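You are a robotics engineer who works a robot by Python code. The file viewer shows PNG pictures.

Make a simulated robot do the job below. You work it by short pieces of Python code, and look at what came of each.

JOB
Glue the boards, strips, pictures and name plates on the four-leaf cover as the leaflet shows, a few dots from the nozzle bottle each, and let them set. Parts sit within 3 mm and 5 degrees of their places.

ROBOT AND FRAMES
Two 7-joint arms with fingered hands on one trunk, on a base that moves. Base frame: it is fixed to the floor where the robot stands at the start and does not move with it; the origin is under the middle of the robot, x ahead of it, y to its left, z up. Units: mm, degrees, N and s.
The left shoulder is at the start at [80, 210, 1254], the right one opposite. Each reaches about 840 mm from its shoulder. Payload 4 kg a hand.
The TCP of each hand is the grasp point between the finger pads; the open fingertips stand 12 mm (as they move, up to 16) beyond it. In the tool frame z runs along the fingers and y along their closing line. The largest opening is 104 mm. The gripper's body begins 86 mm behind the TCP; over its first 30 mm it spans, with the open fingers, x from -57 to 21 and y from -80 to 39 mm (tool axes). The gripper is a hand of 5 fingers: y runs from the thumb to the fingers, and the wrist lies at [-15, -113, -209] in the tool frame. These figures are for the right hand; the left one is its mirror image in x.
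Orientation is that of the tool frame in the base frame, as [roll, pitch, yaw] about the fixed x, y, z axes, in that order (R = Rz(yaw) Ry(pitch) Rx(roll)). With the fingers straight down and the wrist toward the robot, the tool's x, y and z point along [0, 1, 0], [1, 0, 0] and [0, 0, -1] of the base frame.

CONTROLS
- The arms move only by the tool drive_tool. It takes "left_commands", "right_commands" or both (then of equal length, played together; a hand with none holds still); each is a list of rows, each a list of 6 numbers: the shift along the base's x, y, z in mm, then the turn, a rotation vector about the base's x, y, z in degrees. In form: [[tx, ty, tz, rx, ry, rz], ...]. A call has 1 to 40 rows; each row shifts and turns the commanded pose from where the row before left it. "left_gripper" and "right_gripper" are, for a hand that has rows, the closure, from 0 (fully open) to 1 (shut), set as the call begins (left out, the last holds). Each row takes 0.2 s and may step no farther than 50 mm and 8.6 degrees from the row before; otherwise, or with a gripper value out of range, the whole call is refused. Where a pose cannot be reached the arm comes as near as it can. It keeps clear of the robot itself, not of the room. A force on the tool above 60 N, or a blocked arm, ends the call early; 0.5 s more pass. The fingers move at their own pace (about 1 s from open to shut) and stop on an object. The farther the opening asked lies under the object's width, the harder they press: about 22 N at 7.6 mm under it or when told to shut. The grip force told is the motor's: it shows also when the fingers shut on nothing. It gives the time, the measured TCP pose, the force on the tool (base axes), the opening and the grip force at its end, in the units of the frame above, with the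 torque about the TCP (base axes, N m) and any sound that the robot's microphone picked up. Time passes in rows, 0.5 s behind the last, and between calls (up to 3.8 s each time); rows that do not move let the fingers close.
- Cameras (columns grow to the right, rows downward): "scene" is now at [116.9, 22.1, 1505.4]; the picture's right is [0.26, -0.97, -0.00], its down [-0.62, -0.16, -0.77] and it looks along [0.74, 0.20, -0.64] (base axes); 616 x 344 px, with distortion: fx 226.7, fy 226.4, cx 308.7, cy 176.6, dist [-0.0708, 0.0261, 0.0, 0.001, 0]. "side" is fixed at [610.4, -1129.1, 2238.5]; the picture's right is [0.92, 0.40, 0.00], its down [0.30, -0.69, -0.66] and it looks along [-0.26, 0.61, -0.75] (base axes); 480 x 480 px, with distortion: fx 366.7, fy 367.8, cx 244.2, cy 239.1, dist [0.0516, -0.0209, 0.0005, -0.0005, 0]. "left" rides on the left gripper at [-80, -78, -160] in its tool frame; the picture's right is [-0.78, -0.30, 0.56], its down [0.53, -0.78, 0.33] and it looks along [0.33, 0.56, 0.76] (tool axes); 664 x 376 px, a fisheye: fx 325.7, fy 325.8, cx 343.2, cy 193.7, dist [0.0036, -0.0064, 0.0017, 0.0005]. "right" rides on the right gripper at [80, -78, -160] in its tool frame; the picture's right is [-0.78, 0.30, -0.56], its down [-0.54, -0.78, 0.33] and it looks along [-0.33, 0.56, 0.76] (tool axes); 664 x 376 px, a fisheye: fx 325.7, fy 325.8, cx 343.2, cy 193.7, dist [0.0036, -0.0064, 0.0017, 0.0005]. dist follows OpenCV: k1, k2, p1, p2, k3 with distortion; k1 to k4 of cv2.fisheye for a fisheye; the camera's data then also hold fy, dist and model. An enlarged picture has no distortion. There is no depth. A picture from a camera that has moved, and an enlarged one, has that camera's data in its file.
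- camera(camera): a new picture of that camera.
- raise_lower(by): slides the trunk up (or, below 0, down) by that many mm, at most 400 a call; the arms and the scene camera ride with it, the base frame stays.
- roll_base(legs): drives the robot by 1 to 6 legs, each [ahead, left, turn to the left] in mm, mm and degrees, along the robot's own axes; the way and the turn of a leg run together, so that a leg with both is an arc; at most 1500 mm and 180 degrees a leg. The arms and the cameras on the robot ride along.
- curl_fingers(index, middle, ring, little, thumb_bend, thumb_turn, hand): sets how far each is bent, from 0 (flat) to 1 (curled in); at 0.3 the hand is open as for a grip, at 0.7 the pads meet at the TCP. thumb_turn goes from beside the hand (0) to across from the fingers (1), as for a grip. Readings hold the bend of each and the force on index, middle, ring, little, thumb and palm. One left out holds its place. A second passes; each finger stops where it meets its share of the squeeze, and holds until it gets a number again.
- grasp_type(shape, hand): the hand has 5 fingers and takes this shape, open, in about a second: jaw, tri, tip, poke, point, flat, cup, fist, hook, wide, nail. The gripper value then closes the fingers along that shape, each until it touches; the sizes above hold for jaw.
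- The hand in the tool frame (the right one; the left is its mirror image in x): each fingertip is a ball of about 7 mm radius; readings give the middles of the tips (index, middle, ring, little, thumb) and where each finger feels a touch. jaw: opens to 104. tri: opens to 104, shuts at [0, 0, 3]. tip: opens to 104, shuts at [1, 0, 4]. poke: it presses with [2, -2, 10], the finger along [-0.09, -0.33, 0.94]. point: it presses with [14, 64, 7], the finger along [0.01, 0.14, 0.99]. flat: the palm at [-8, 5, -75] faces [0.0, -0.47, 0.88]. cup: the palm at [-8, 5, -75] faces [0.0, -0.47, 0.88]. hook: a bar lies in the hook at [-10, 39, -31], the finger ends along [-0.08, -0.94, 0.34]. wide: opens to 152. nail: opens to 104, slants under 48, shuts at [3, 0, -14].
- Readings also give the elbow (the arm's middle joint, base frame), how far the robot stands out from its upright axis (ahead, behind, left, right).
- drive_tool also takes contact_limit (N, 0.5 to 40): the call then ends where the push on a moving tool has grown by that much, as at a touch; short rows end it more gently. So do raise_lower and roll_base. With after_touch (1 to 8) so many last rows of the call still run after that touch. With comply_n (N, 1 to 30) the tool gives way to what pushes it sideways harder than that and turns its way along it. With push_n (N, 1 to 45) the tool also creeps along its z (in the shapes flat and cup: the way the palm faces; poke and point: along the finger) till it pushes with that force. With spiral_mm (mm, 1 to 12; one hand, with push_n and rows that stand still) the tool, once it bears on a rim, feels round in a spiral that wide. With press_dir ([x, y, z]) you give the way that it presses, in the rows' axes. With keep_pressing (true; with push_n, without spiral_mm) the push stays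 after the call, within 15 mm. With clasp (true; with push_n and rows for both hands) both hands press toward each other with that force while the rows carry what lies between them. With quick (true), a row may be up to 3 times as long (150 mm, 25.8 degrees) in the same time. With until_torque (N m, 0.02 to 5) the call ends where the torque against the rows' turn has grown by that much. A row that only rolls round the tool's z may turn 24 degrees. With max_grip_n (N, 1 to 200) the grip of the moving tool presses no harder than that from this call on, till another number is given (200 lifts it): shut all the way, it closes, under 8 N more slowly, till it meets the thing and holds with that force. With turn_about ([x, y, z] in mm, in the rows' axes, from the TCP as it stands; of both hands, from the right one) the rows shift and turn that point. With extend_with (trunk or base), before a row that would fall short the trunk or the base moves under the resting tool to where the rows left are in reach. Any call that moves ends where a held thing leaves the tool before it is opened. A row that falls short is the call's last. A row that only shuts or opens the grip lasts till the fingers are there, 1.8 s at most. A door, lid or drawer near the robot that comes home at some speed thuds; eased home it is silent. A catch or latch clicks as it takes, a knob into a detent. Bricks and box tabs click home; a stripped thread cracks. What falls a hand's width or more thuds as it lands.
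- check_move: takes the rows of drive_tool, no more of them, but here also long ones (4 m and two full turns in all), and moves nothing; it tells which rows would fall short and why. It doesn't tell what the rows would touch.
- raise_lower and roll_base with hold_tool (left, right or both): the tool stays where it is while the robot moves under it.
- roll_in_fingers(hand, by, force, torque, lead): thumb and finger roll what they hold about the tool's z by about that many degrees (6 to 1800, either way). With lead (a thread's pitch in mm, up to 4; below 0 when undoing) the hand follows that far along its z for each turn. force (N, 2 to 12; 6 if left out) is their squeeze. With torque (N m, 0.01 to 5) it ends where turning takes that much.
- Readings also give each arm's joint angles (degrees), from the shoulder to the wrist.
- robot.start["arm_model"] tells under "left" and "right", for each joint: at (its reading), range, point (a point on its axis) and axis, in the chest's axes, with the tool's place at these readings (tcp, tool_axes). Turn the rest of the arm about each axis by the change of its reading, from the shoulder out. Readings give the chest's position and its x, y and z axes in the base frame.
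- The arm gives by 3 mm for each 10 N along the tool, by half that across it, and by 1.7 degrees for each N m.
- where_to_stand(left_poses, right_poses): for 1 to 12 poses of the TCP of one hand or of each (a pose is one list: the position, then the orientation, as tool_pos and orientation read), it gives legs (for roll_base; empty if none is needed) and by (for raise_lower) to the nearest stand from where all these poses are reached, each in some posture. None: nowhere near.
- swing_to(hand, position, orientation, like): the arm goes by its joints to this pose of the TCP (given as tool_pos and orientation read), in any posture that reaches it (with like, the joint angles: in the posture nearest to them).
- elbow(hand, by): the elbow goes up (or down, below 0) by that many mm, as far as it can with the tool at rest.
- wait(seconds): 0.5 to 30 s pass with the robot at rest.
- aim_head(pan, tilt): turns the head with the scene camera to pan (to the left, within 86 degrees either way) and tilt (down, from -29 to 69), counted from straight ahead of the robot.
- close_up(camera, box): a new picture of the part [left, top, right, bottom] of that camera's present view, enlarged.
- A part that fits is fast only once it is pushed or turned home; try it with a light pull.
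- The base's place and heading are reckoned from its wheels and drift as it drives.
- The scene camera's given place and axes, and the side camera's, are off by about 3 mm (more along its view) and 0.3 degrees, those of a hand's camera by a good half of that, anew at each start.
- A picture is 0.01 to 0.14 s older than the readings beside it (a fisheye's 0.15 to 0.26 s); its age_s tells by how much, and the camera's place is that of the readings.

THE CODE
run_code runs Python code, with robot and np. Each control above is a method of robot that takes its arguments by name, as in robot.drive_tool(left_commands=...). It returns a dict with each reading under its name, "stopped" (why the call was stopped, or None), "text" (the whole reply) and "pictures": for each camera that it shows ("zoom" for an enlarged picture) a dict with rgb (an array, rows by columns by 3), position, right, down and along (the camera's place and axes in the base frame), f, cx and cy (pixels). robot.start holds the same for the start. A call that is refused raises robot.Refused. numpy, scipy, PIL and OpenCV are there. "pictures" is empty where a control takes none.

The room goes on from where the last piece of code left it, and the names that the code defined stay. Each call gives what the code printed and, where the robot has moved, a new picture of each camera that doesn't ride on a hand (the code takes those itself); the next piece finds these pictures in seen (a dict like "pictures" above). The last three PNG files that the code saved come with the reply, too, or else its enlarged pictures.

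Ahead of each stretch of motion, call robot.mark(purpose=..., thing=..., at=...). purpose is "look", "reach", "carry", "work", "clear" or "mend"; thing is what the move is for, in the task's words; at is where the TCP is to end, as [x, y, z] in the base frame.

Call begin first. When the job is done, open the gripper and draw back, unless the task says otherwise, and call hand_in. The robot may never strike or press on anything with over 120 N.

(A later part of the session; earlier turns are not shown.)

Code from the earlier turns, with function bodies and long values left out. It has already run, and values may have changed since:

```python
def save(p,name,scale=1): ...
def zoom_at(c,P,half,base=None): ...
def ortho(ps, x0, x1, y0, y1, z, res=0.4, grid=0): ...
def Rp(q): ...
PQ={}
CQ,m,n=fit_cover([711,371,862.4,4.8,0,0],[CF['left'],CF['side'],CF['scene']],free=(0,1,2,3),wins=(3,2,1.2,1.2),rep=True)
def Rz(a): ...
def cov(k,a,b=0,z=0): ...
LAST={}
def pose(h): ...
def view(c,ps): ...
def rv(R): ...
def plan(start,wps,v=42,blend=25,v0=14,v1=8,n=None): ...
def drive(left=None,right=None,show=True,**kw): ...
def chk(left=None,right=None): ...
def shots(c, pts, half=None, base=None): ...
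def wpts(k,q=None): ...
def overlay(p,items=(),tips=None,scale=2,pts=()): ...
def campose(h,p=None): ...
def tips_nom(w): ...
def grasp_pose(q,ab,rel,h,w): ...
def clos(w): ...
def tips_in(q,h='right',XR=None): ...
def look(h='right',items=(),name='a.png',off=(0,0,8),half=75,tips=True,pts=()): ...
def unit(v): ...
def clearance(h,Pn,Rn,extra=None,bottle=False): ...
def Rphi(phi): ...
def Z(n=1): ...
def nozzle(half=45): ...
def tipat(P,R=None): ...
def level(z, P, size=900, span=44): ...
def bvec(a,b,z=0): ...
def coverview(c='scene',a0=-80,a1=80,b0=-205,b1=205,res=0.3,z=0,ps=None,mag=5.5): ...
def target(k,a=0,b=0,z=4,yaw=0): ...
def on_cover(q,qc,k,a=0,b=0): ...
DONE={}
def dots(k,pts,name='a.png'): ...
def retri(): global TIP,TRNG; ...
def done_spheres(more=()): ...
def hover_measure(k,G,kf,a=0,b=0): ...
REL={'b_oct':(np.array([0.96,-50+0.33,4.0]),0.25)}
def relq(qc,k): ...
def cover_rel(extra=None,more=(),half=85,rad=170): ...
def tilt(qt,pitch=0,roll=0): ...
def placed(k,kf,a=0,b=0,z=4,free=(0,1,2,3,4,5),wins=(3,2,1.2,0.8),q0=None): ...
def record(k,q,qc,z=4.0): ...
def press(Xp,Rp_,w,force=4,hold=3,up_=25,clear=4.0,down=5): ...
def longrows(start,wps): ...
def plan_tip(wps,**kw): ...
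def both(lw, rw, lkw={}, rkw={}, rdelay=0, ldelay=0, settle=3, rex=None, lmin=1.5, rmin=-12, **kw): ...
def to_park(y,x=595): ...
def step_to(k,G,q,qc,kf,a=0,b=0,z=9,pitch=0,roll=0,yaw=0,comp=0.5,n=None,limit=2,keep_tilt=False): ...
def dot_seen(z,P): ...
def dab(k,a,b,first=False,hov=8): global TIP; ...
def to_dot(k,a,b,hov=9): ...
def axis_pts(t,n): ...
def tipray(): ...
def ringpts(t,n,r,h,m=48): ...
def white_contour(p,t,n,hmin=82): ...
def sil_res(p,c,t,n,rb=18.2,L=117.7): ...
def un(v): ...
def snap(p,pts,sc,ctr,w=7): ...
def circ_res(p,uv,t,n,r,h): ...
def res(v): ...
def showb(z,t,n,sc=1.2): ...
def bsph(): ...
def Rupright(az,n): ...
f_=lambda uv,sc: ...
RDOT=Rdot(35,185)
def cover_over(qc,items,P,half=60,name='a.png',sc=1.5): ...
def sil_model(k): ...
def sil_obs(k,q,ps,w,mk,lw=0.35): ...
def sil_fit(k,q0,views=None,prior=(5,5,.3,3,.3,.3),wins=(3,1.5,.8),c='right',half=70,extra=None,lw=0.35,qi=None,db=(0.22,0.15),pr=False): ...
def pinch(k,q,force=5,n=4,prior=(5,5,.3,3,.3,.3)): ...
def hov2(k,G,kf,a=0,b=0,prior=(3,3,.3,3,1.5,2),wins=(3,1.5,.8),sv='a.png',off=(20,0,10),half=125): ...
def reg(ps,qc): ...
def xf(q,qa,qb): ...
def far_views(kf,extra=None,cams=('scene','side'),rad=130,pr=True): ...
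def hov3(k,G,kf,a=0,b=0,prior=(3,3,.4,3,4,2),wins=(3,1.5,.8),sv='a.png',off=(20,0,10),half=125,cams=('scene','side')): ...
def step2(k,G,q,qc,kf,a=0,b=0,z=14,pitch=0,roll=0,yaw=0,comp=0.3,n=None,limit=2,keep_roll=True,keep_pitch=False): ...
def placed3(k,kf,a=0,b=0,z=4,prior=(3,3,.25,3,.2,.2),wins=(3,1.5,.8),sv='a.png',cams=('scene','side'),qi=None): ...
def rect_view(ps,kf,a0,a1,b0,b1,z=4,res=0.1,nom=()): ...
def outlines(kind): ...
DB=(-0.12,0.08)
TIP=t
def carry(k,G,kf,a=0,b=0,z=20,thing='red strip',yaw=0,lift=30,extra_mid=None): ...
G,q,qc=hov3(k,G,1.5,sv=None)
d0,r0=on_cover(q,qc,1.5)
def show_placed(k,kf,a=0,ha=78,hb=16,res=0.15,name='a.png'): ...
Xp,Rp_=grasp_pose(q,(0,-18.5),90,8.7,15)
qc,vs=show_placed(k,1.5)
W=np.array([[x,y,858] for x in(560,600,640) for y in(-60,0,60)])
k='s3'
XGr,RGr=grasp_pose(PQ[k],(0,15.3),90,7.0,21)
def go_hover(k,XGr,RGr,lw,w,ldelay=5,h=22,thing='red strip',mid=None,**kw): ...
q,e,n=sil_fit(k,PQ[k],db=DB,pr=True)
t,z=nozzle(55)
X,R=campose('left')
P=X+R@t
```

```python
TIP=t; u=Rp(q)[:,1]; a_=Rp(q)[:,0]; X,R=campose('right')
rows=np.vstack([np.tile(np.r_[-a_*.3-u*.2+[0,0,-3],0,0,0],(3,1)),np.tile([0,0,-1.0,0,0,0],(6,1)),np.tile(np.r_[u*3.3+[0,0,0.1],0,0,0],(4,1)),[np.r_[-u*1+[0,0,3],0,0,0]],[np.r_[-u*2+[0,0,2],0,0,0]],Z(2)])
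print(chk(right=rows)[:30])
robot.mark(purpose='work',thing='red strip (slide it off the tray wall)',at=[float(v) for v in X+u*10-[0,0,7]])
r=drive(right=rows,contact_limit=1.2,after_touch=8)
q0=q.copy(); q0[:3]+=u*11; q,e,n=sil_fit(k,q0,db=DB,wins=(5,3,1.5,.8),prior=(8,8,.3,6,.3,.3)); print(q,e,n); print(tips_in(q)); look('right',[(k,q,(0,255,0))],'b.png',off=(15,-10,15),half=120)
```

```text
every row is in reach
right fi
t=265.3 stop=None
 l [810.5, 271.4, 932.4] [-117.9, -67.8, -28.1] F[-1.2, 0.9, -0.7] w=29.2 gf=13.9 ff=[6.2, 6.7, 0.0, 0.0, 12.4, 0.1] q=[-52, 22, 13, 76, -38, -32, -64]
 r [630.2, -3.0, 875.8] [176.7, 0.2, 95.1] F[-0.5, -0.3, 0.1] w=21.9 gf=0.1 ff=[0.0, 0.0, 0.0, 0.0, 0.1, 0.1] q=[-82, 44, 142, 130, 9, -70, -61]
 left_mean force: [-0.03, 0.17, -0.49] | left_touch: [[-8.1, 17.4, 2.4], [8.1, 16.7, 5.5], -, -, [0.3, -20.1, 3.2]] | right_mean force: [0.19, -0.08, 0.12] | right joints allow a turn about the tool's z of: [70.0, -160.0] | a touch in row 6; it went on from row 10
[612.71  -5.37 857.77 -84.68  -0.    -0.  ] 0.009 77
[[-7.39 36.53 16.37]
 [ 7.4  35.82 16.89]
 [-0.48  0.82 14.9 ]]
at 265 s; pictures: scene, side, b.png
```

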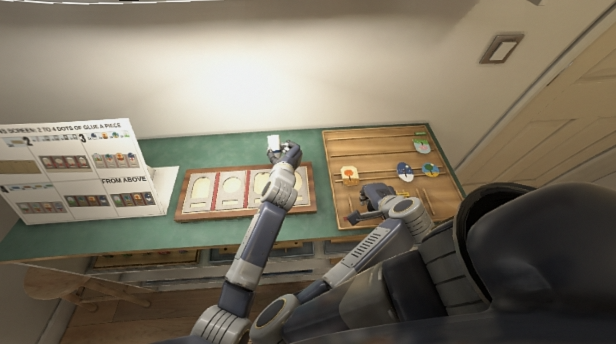

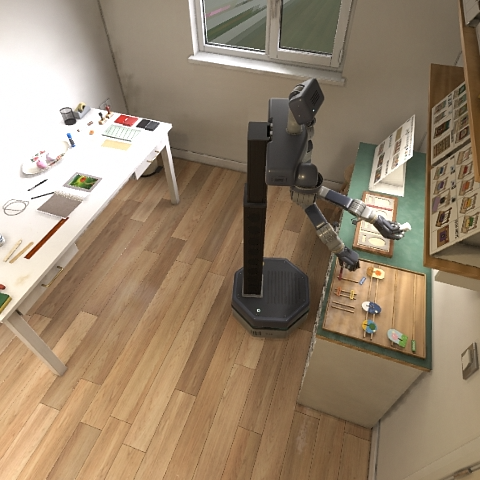

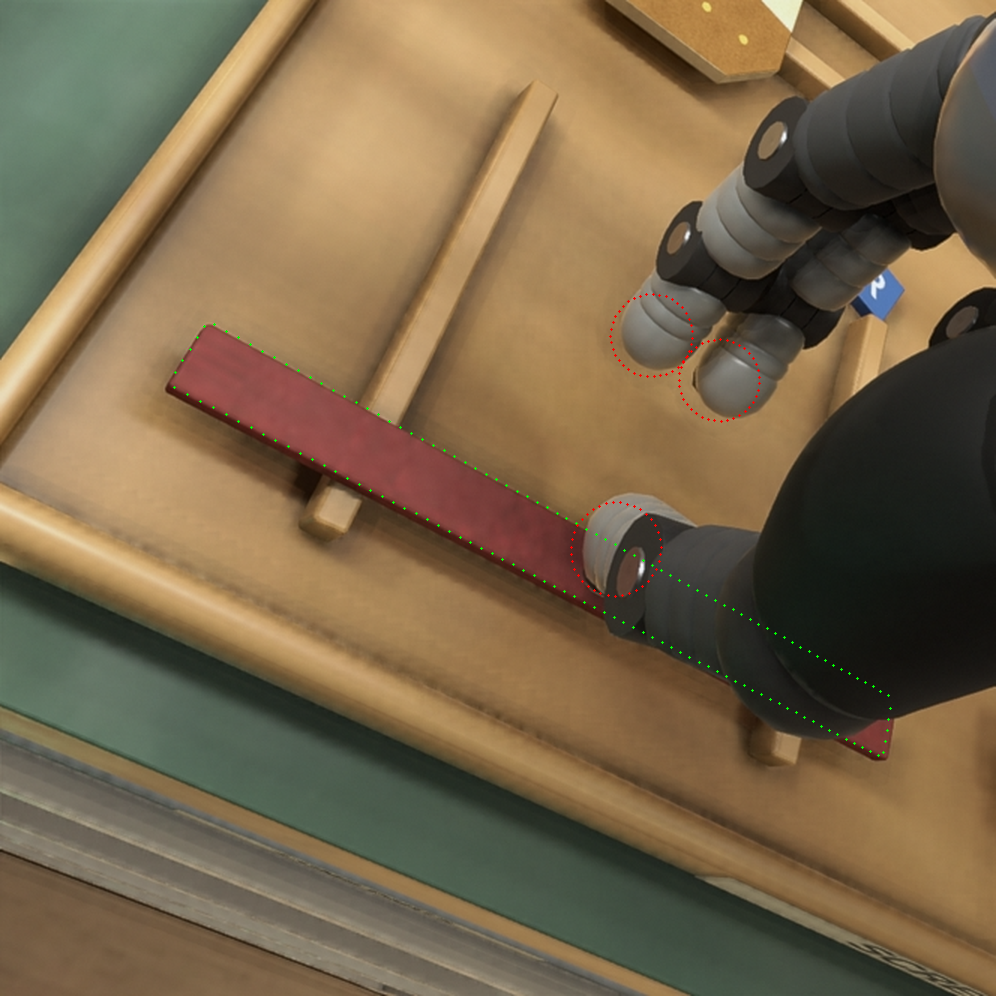

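```python
PQ[k]=q.copy(); c=chk(left=np.tile(np.r_[bvec(-25,0,-2),0,0,0],(4,1))); print(c[:300])
if c.startswith('every'):
    HD=1.8; DOFF=2.8
    robot.mark(purpose='work',thing='glue dots for a red strip',at=[float(v) for v in tipat(cov(2.5,-48,0,2))])
    dots(2.5,[(50,-0.8),(0,-1),(-50,-1)])
```

```text
every row is in reach
left fingertips at the last pose, as now bent (base frame): [[723.0, 250.0, 908.0], [728.0, 248.0, 925.0], [666.0, 226.0, 962.0], [665.0, 222.0, 973.0], [701.0, 286.0, 932.0]]
dot 2.5 50 -0.8 tip [52.74 -1.64  1.49] score 0.40 (before 0.06) True t=266.3 [0.19, -0.3, -0.64] TIP [-69.48   0.2  -27.71]
dot 2.5 0 -1 tip [ 2.05 -0.22  2.94] score 0.40 (before 0.07) True t=268.7 [-0.44, -0.17, -1.32] TIP [-69.39   0.34 -27.8 ]
dot 2.5 -50 -1 tip [-48.06   0.11   1.13] score 0.41 (before 0.14) True t=271.1 [-0.15, -0.31, -0.39] TIP [-69.3    0.49 -27.9 ]
at 271 s; pictures: scene, side, a.png
```

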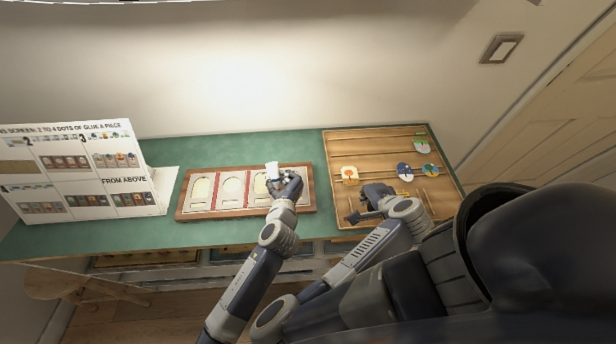

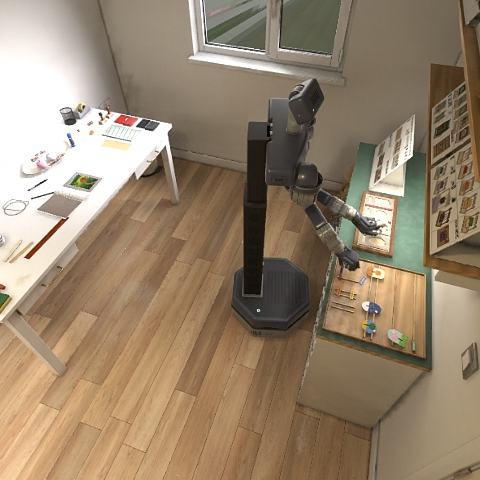

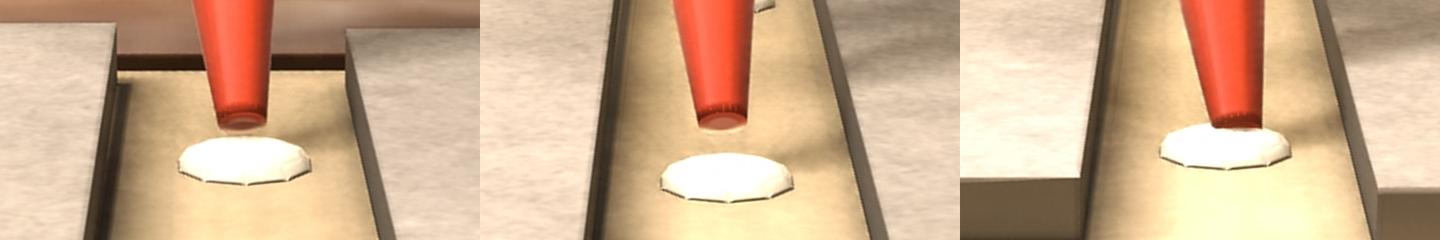

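```python
q,e,n=sil_fit(k,PQ[k],db=DB); XGr,RGr=grasp_pose(q,(0,1.0),90,1.0,11); X,R=campose('right'); print(XGr-X,rv(RGr@R.T))
robot.mark(purpose='reach',thing='red strip',at=[float(v) for v in XGr])
def to_park(y,x=595):
    X,R=campose('left'); return [(X+R@TIP+[0,0,45],None),(np.array([x,y,1000.]),Rphi(-85))]
lr,lP,lR=plan_tip(to_park(560,545)); lr=np.vstack([lr,Z(2)]); rr_,rP,rR=plan((X,R),[(XGr+[0,0,12],RGr)],v=5,v0=4,v1=3); rr_=np.vstack([Z(6),rr_]); print(chk(lr,rr_)[:30],clearance('left',lP[3:],lR[3:],bsph()))
r=drive(lr,rr_,right_gripper=clos(17))
q,e,n=sil_fit(k,PQ[k],db=DB); print(q,e,n); print(tips_in(q)); look('right',[(k,q,(0,255,0))],'b.png',off=(15,-10,15),half=120); save(coverview('scene',-80,80,-160,-40,0.2),'c.png'); retri()
```

```text
[-17.63  -1.88 -14.15] [ 0.27 -0.42  0.31]
every row is in reach
left fin {}
t=275.6 stop=None
 l [568.3, 631.1, 993.7] [147.5, -13.7, 83.5] F[0.2, 0.0, -1.7] w=28.9 gf=12.9 ff=[5.8, 6.0, 0.0, 0.0, 12.4, 0.1] q=[-12, 16, 64, 109, 51, -90, -77]
 r [612.6, -5.2, 874.6] [176.9, -0.2, 95.5] F[0.6, -0.2, 0.3] w=16.6 gf=0.0 ff=[0.0, 0.0, 0.1, 0.0, 0.1, 0.0] q=[-79, 47, 147, 131, 13, -72, -69]
 left_mean force: [-0.05, 0.02, -0.91] | left_touch: [[-7.8, 16.6, 2.5], [7.8, 16.2, 6.8], -, -, [0.4, -20.2, 4.0]] | right_mean force: [-0.38, -0.02, 0.01] | left joints allow a turn about the tool's z of: [210.0, -320.0] | right joints allow a turn about the tool's z of: [70.0, -70.0]
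[611.25  -6.23 857.76 -84.56  -0.01  -0.01] 0.019 82
[[ -8.82  16.71  13.69]
 [  8.57  16.61  13.02]
 [ -0.1  -14.14  12.51]]
retri [-68.37   0.01 -29.5 ] 150.37361907788673 [0.1, 0.1] was [-69.3    0.49 -27.9 ] 151.92422757192907
at 276 s; pictures: scene, side, b.png, c.png
```

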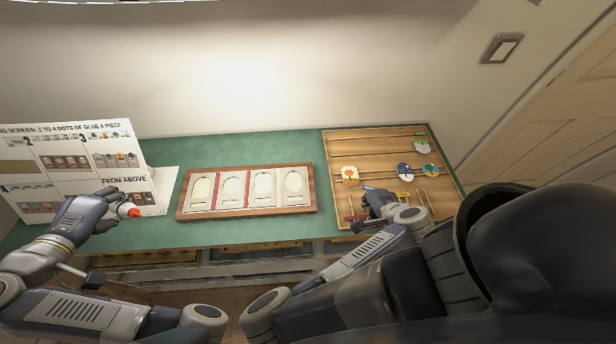

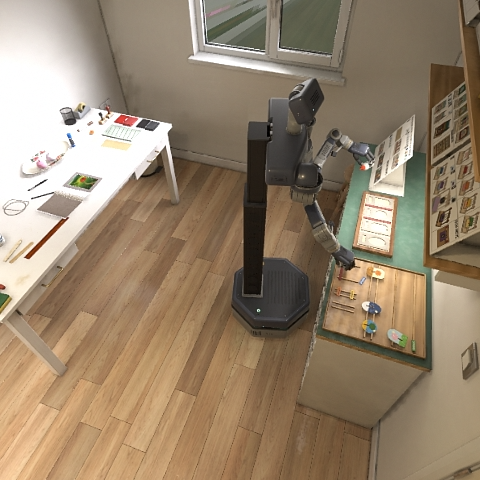

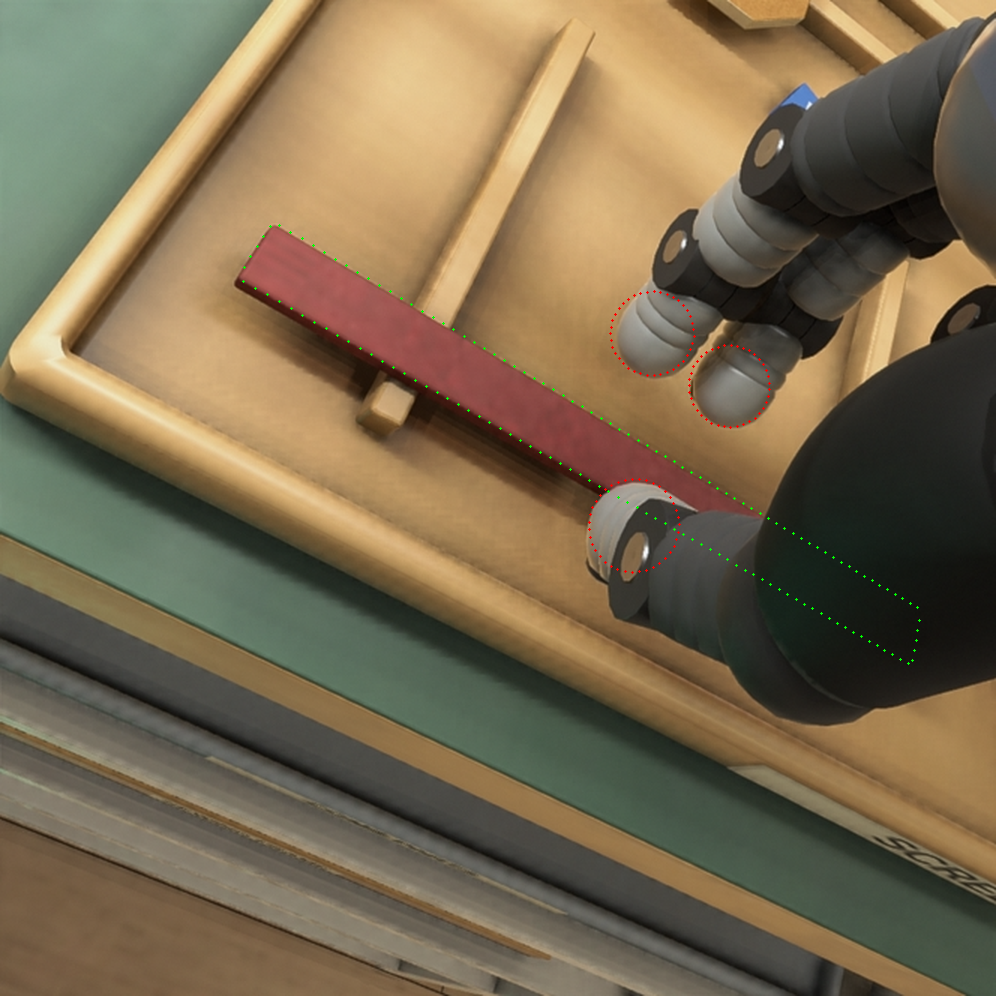

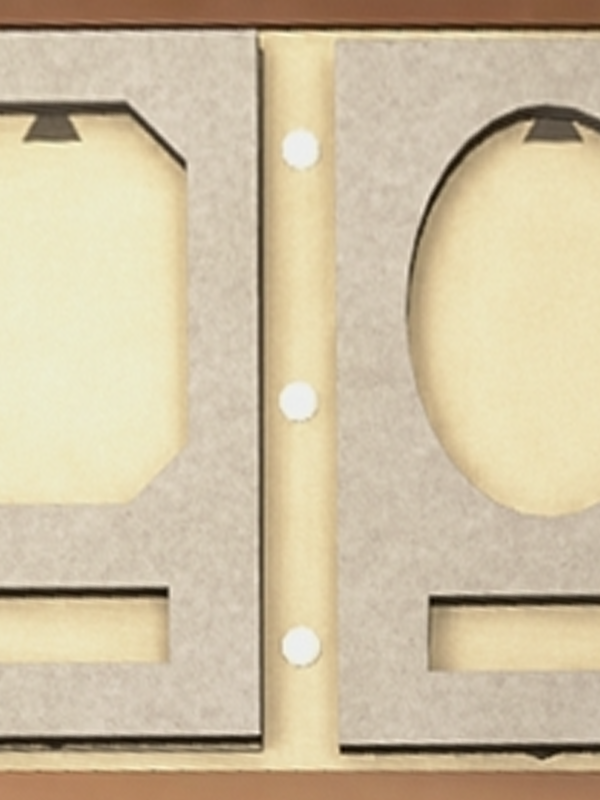

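```python
u=Rp(q)[:,1]; rows=np.vstack([np.tile(np.r_[-u*.2+[0,0,-3],0,0,0],(4,1)),Z(3)]); print(chk(right=rows)[:30])
r=drive(right=rows,contact_limit=2.5)
q,e,n=sil_fit(k,q,db=DB); print(q,e,n); tp=tips_in(q); print(tp)
if not r['stopped'] and tp[:,2].mean()<1.9:
    G,q=pinch(k,q)
look('right',[(k,q,(0,255,0))],'b.png',off=(15,-10,5),half=100)
```

```text
every row is in reach
right fi
t=277.1 stop=None
 l [568.2, 631.1, 993.7] [147.5, -13.7, 83.6] F[0.3, -0.3, -1.4] w=29.5 gf=13.1 ff=[6.5, 5.7, 0.1, 0.0, 12.7, 0.0] q=[-12, 16, 64, 109, 52, -90, -77]
 r [613.1, -5.0, 861.4] [176.9, -0.2, 95.5] F[-0.9, -0.7, 0.6] w=16.6 gf=0.1 ff=[0.1, 0.1, 0.0, 0.0, 0.0, 0.0] q=[-72, 51, 147, 129, 14, -72, -77]
 left_mean force: [-0.06, -0.19, -0.97] | left_touch: [[-9.3, 17.3, 3.3], [7.7, 16.9, 6.3], -, -, [-0.2, -20.0, 4.0]] | right_mean force: [0.07, 0.03, -0.14] | right joints allow a turn about the tool's z of: [60.0, -70.0]
[611.71  -5.1  857.76 -84.51  -0.02  -0.  ] 0.018 85
[[ -8.56  15.62   3.11]
 [  8.83  15.49   2.48]
 [  0.1  -15.24   1.97]]
at 277 s; pictures: scene, side, b.png
```

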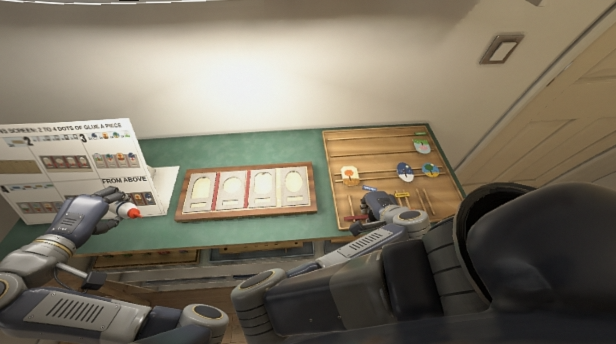

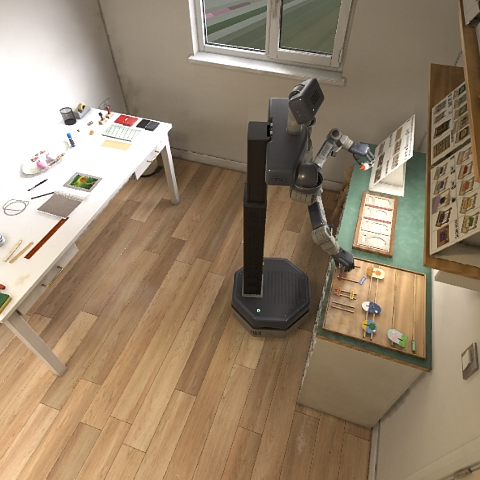

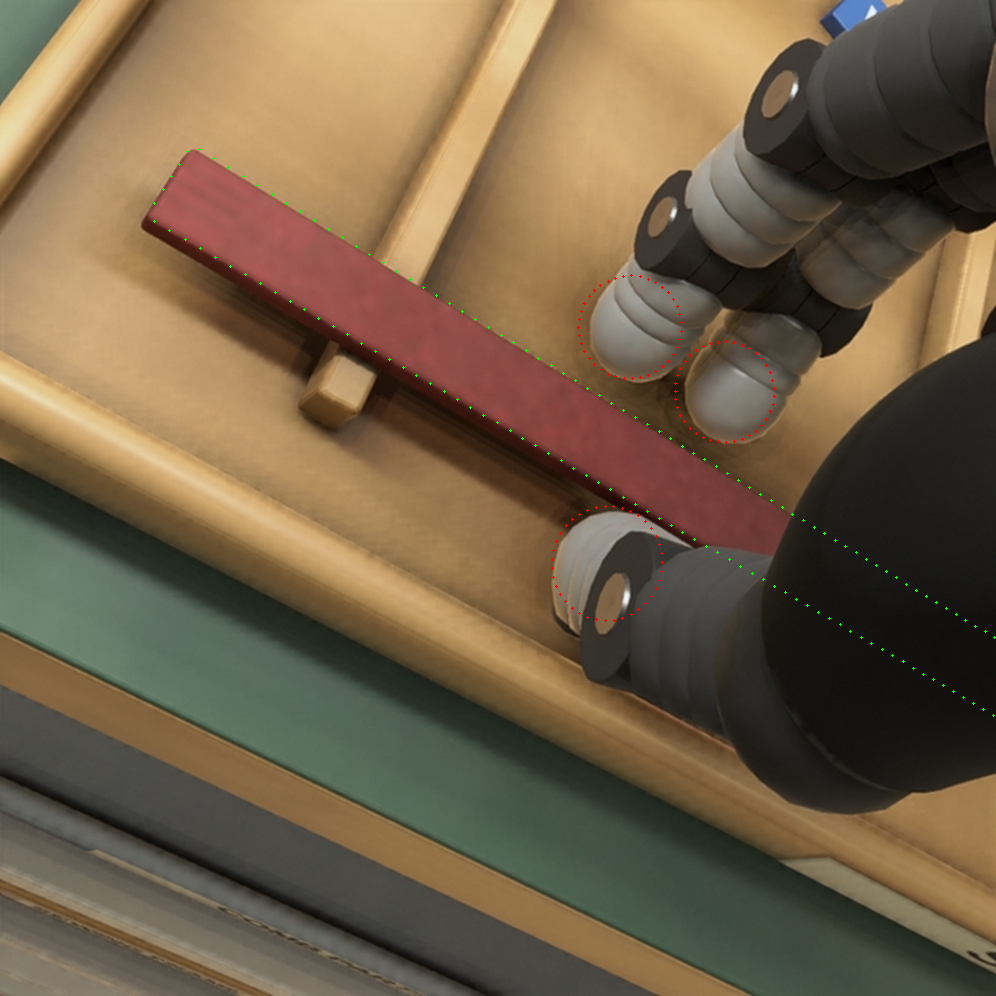

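```python
for hf in (70,45):
    q2,e,n=sil_fit(k,q,db=(-0.135,0.004),prior=(5,5,4,3,.1,.1),pr=True,half=hf); print(q2,e,n,tips_in(q2)[:,2])
print(campose('right')[0],pose('right')[0])
X,R=campose('right'); save(overlay(view('scene',zoom_at('scene',X,20))[0],[(k,q,(0,255,0))],tips='right',scale=1.5),'a.png'); save(overlay(view('side',zoom_at('side',X,16))[0],[(k,q,(0,255,0))],tips='right',scale=1.5),'b.png')
```

```text
bias -0.13497946467111754 n [np.int64(0), np.int64(18), np.int64(39), np.int64(28)] sd [0.33 0.04 0.59 0.06 0.04 0.04 0.  ]
[611.28  -5.09 858.54 -84.52  -0.02  -0.  ] 0.018 85 [2.34 1.71 1.2 ]
bias -0.13499924437335872 n [np.int64(0), np.int64(18), np.int64(39), np.int64(28)] sd [0.33 0.04 0.59 0.06 0.04 0.04 0.  ]
[611.63  -5.09 857.87 -84.56  -0.02  -0.  ] 0.015 85 [3.   2.37 1.86]
[612.29  -5.22 863.53] [613.1  -5.  861.4]
at 277 s; pictures: a.png, b.png
```

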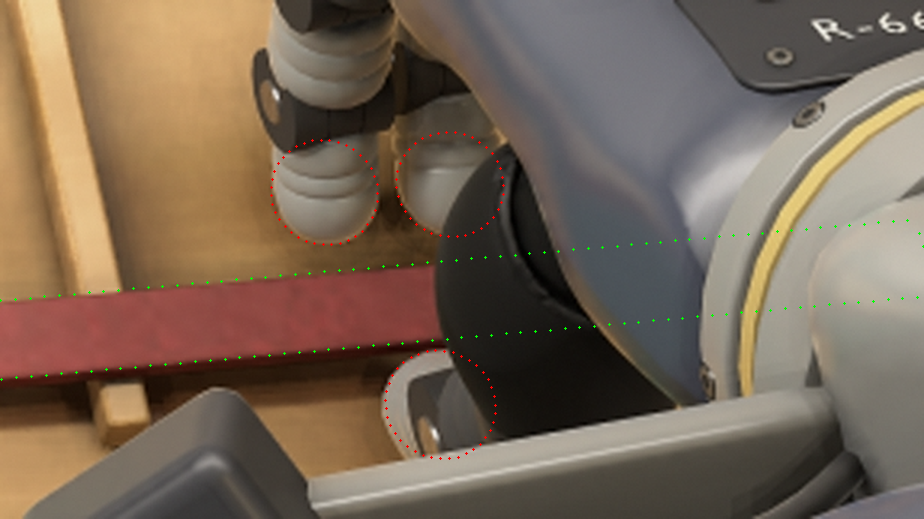

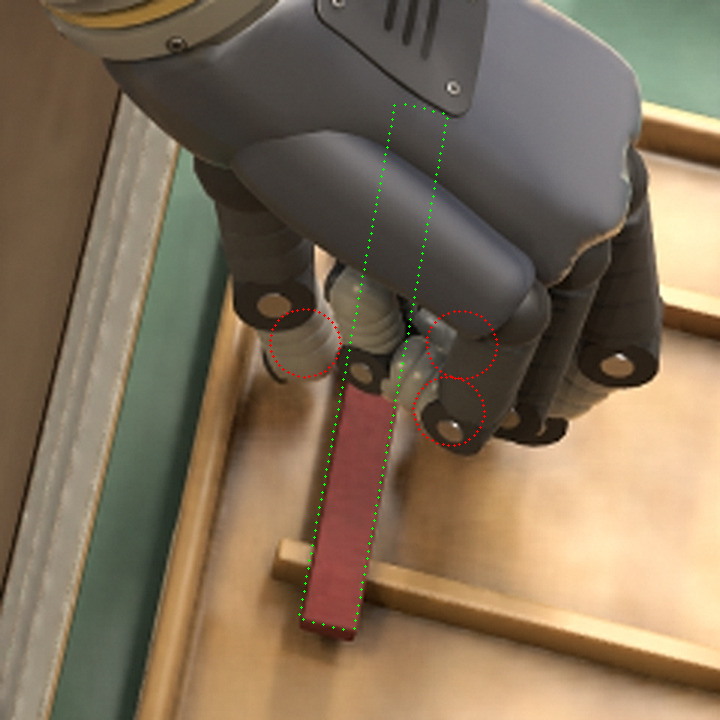

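```python
r=drive(right=np.vstack([[0,0,-1.4,0,0,0],Z(1)]),show=False)
G,q=pinch(k,q,n=3)
r=carry(k,G,2.5); G,q,qc=hov3(k,G,2.5,prior=(3,3,1,3,4,2))
```

```text
grip 279.1 6.4 [2.2, 2.7, 0.0, 0.1, 5.0, 0.0] [[8.9, 6.2, 3.5], [-8.2, 4.5, 3.2], None, None, [-0.3, -6.1, 3.2]] [0.02, -0.1, 0.23]
s3 gripped [607.89  -5.42 857.76 -88.19   0.    -0.01] 0.082 31
[[-8.71 17.26  0.24]
 [ 7.64 15.56 -0.15]
 [-0.19 -5.37  0.3 ]]
19 {'cover': (6, 13, 2)}
t=283.1 stop=None
 l [569.2, 631.3, 993.9] [147.5, -13.7, 83.6] F[0.4, -0.7, -0.7] w=29.5 gf=12.5 ff=[6.5, 6.0, 0.0, 0.1, 13.0, 0.0] q=[-12, 16, 64, 110, 52, -90, -77]
 r [709.6, 271.7, 881.4] [176.5, -0.2, -171.9] F[-0.8, 0.1, 0.4] w=5.7 gf=4.7 ff=[1.9, 2.6, 0.0, 0.0, 4.6, 0.0] q=[-46, 45, 72, 82, -3, -104, -97]
 left_mean force: [-0.11, -0.21, -0.89] | left_touch: [[-9.3, 16.6, 2.7], [7.9, 15.8, 5.6], -, -, [0.4, -21.4, 4.4]] | right_mean force: [-0.1, -0.04, -0.2] | right_touch: [[8.6, 6.6, 3.8], [-8.3, 5.3, 4.5], -, -, [0.0, -4.5, 3.9]] | right joints allow a turn about the tool's z of: [250.0, -30.0]
cover [ 0.16 -1.72  0.24  0.09 -0.03  0.04] 0.062 (13, 796)
   scene [ 0.13  0.05 -0.35 -0.02 -0.02 -0.01] 0.132 (0, 403)
   side [-0.08 -0.9   0.61  0.05  0.04 -0.02] 0.11 (2, 437)
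s3 in hand 0.101 123 shift [-0.39  1.04 -1.1 ] turn [-0.57  0.   -0.56] 
 off [-1.84  1.83 19.39] [ 0.67 -0.04  0.26] tips [-1.07 -2.78 -0.79]
at 283 s; pictures: scene, side, a.png
```

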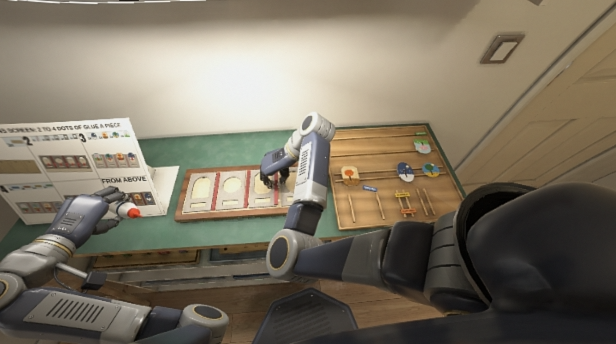

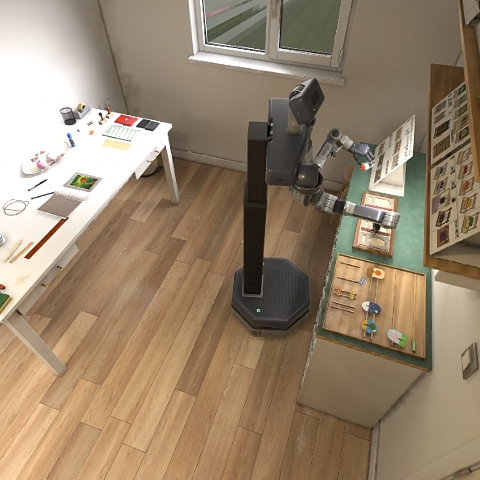

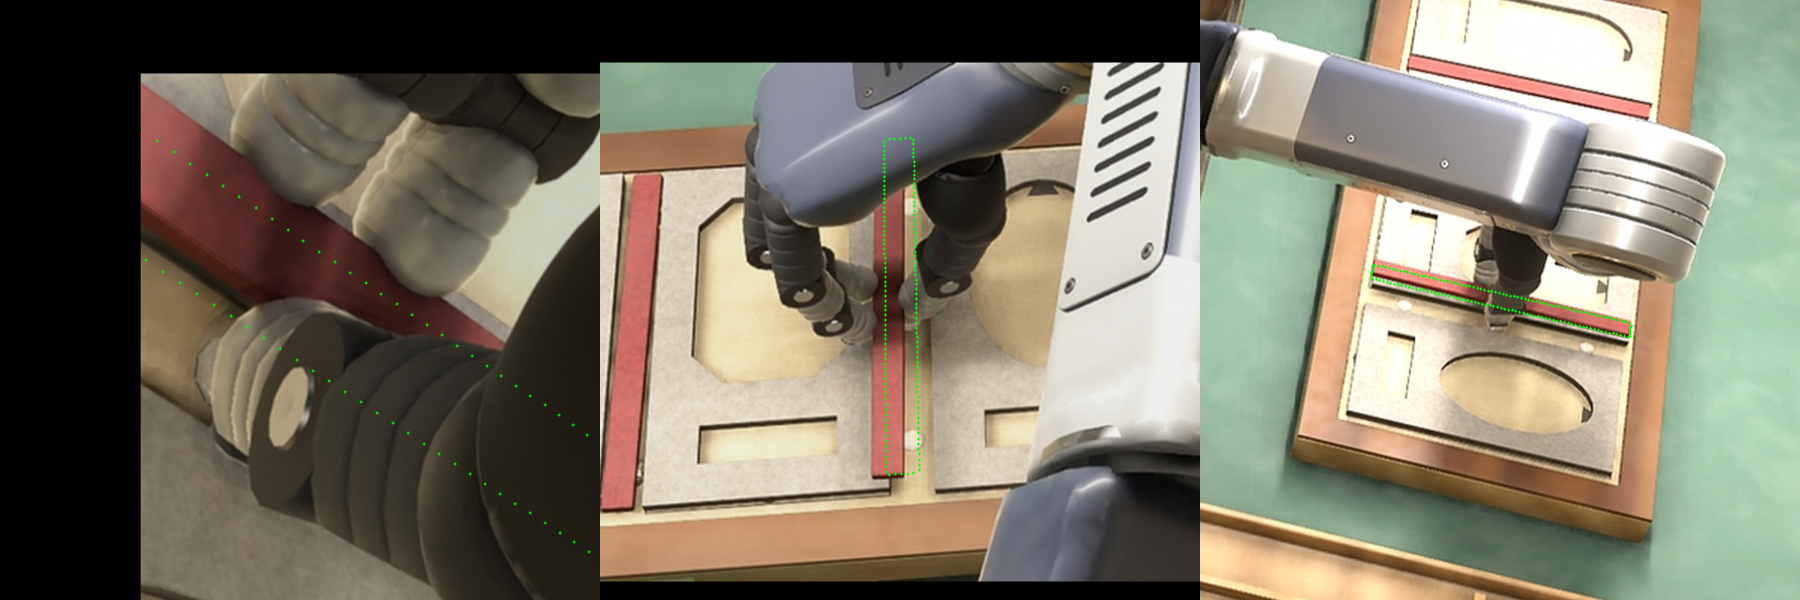

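```python
def G_from_tips(G,h=0.3,along=True):
    # centre the held part between the fingertips
    tp=np.array(LAST['right_fingertips'])[[0,1,4]]; m=((tp[0]+tp[1])/2+tp[2])/2+[0,0.3,0]; ax=G[1][:,np.argmax(abs(G[1][1]))]; n=G[1][:,2]
    return (G[0]+ax*((m-G[0])@ax)+n*((m-G[0])@n-h),G[1])
G=G_from_tips(G); G,q,qc=hov3(k,G,2.5,prior=(3,3,1,3,4,2),wins=(4,3,2,1.2,.8)); print(tips_in(q))
```

```text
cover [ 0.17 -1.71  0.24  0.09 -0.03  0.04] 0.062 (9, 795)
   scene [ 0.1   0.03 -0.29 -0.02 -0.02 -0.02] 0.131 (0, 403)
   side [-0.08 -0.84  0.56  0.04  0.03 -0.02] 0.109 (2, 434)
s3 in hand 0.109 265 shift [-0.06 -0.64 -1.26] turn [2.42 0.98 0.62] 
 off [-1.76  6.31 19.03] [-1.81  0.83 -0.3 ] tips [-0.29 -1.76 -0.86]
[[ -9.08  11.8   -0.29]
 [  7.49  11.55  -1.76]
 [ -0.56 -10.82  -0.86]]
at 283 s; pictures: a.png
```

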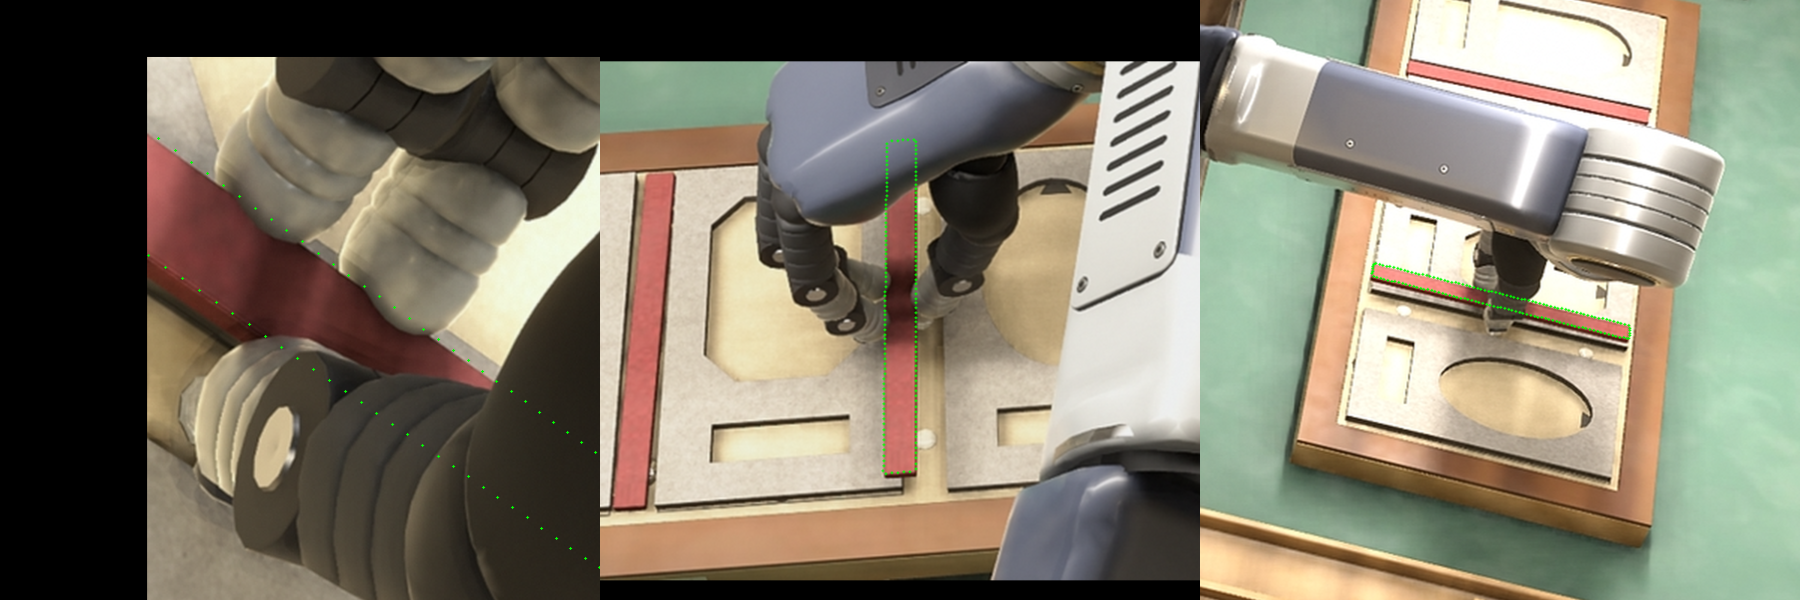

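```python
step2(k,G,q,qc,2.5,a=0.2,b=0.3,z=15.0,yaw=0.3); G,q,qc=hov3(k,G,2.5)
d0,r0=on_cover(q,qc,2.5)
if abs(d0[1]-0.5)+abs(r0[2]-0.3)*1.22<1.4 and abs(d0[0])<1.3:
    robot.mark(purpose='clear',thing='red strip',at=[float(v) for v in pose('right')[0]]); r=drive(right=Z(3),right_gripper=clos(15),show=False); qc,vs=show_placed(k,2.5,name='b.png')
```

```text
cmd [ 2.3  -5.56 -4.05] [ 0.07 -0.83  0.61] got [ 3.58 -4.46 -4.27] [-0.21 -0.42  0.44] F [0.0, -0.25, -0.11] [[9.8, 6.2, 3.8], [-8.1, 5.0, 3.8], None, None, [-0.4, -5.3, 4.8]] t=284.5
cover [ 0.65 -1.13 -0.56  0.08 -0.06 -0.07] 0.06 (0, 804)
   scene [ 0.14  0.03 -0.27 -0.02 -0.01 -0.  ] 0.131 (0, 406)
   side [-0.09 -0.68  0.4   0.06  0.04 -0.01] 0.109 (2, 424)
s3 in hand 0.112 266 shift [ 0.17  0.15 -0.13] turn [ 0.43  0.02 -0.14] 
 off [ 0.77  1.12 15.52] [-2.37  0.44  0.29] tips [-0.33 -1.81 -1.08]
at 286 s; pictures: scene, side, a.png, b.png
```

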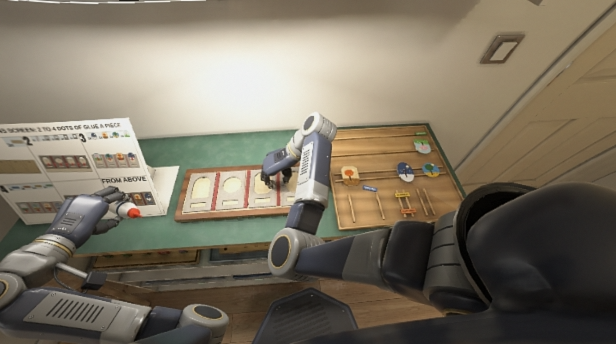

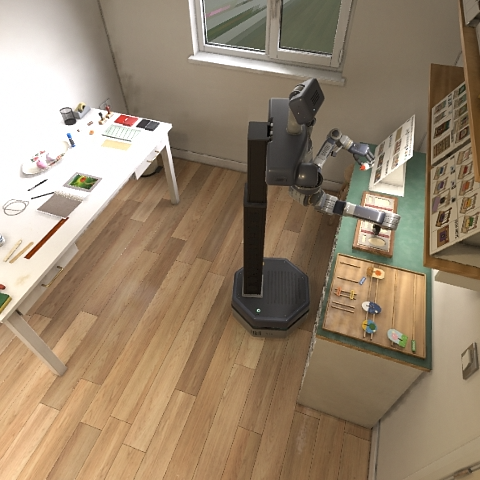

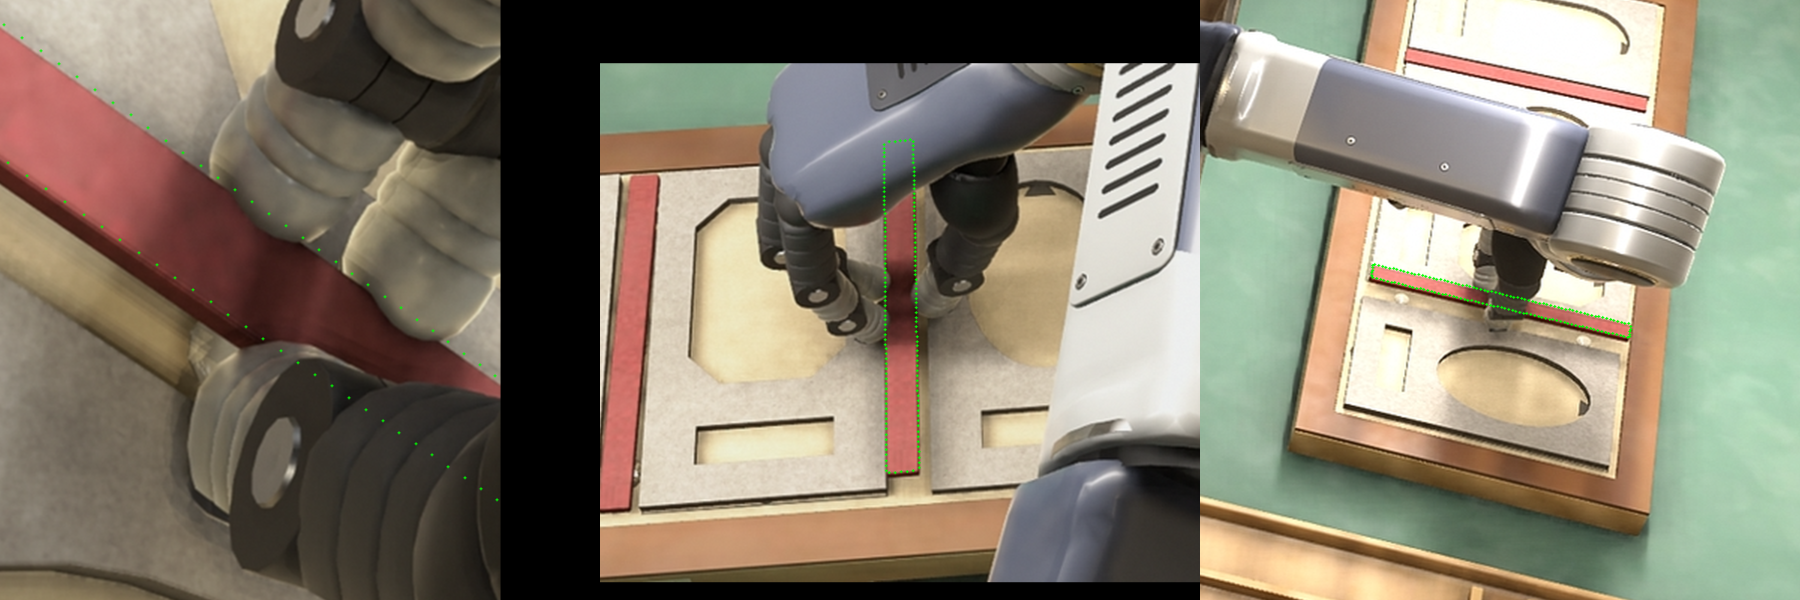

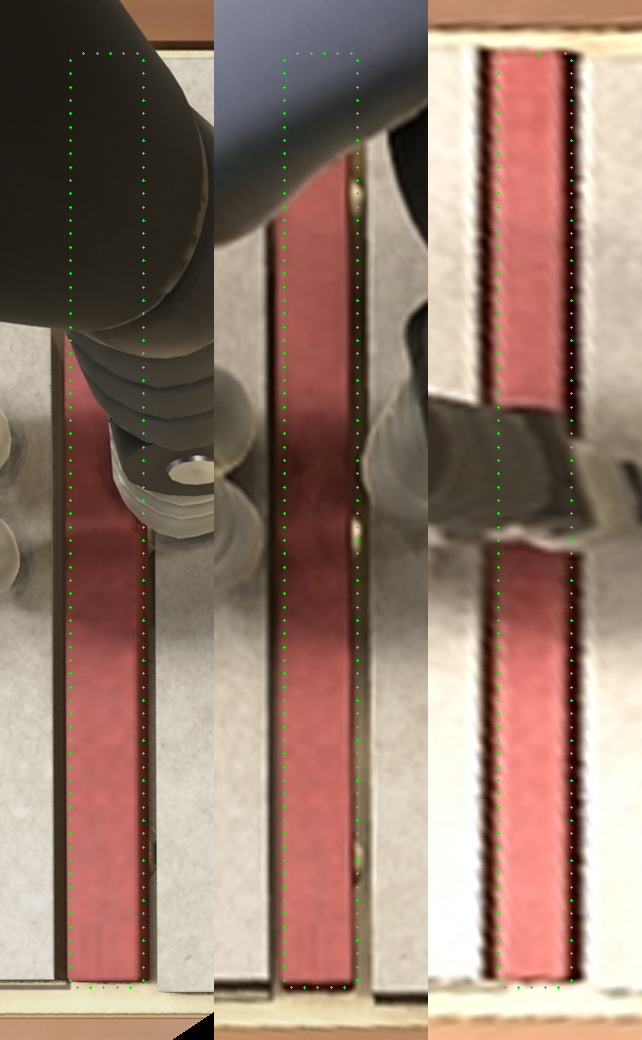

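```python
REL[k]=(np.array([0.8,-99.2,4.]),0.3); q=relq(qc,k); DONE[k]=relq(CQ,k)
Xp,Rp_=grasp_pose(q,(0,-18.5),90,8.7,15); print(Xp-campose('right')[0])
robot.mark(purpose='work',thing='red strip',at=[float(v) for v in Xp])
r=press(Xp,Rp_,15,force=3)
qc,vs=show_placed(k,2.5)
W=np.array([[x,y,858] for x in np.arange(600,990,50) for y in np.arange(-310,90,50)]); 
save(ortho(view('scene',shots('scene',W)),590,1000,-320,90,857.8,0.4,50),'b.png')
c_=np.array([-83,-83,-167.]); print('cam over tip',(RDOT@(c_-TIP)),'beta',np.degrees(np.arccos(-(RDOT@unit(TIP-[0,-1.3,3.7]))[2])))
```

```text
[  2.41 -18.61  -1.91]
press 290.9 None ['a touch in row 4; it went on from row 6'] [716.3, 250.1, 901.2] 14.3
cam over tip [-156.41  -10.66   37.85] beta 40.198813600855054
at 291 s; pictures: scene, side, a.png, b.png
```

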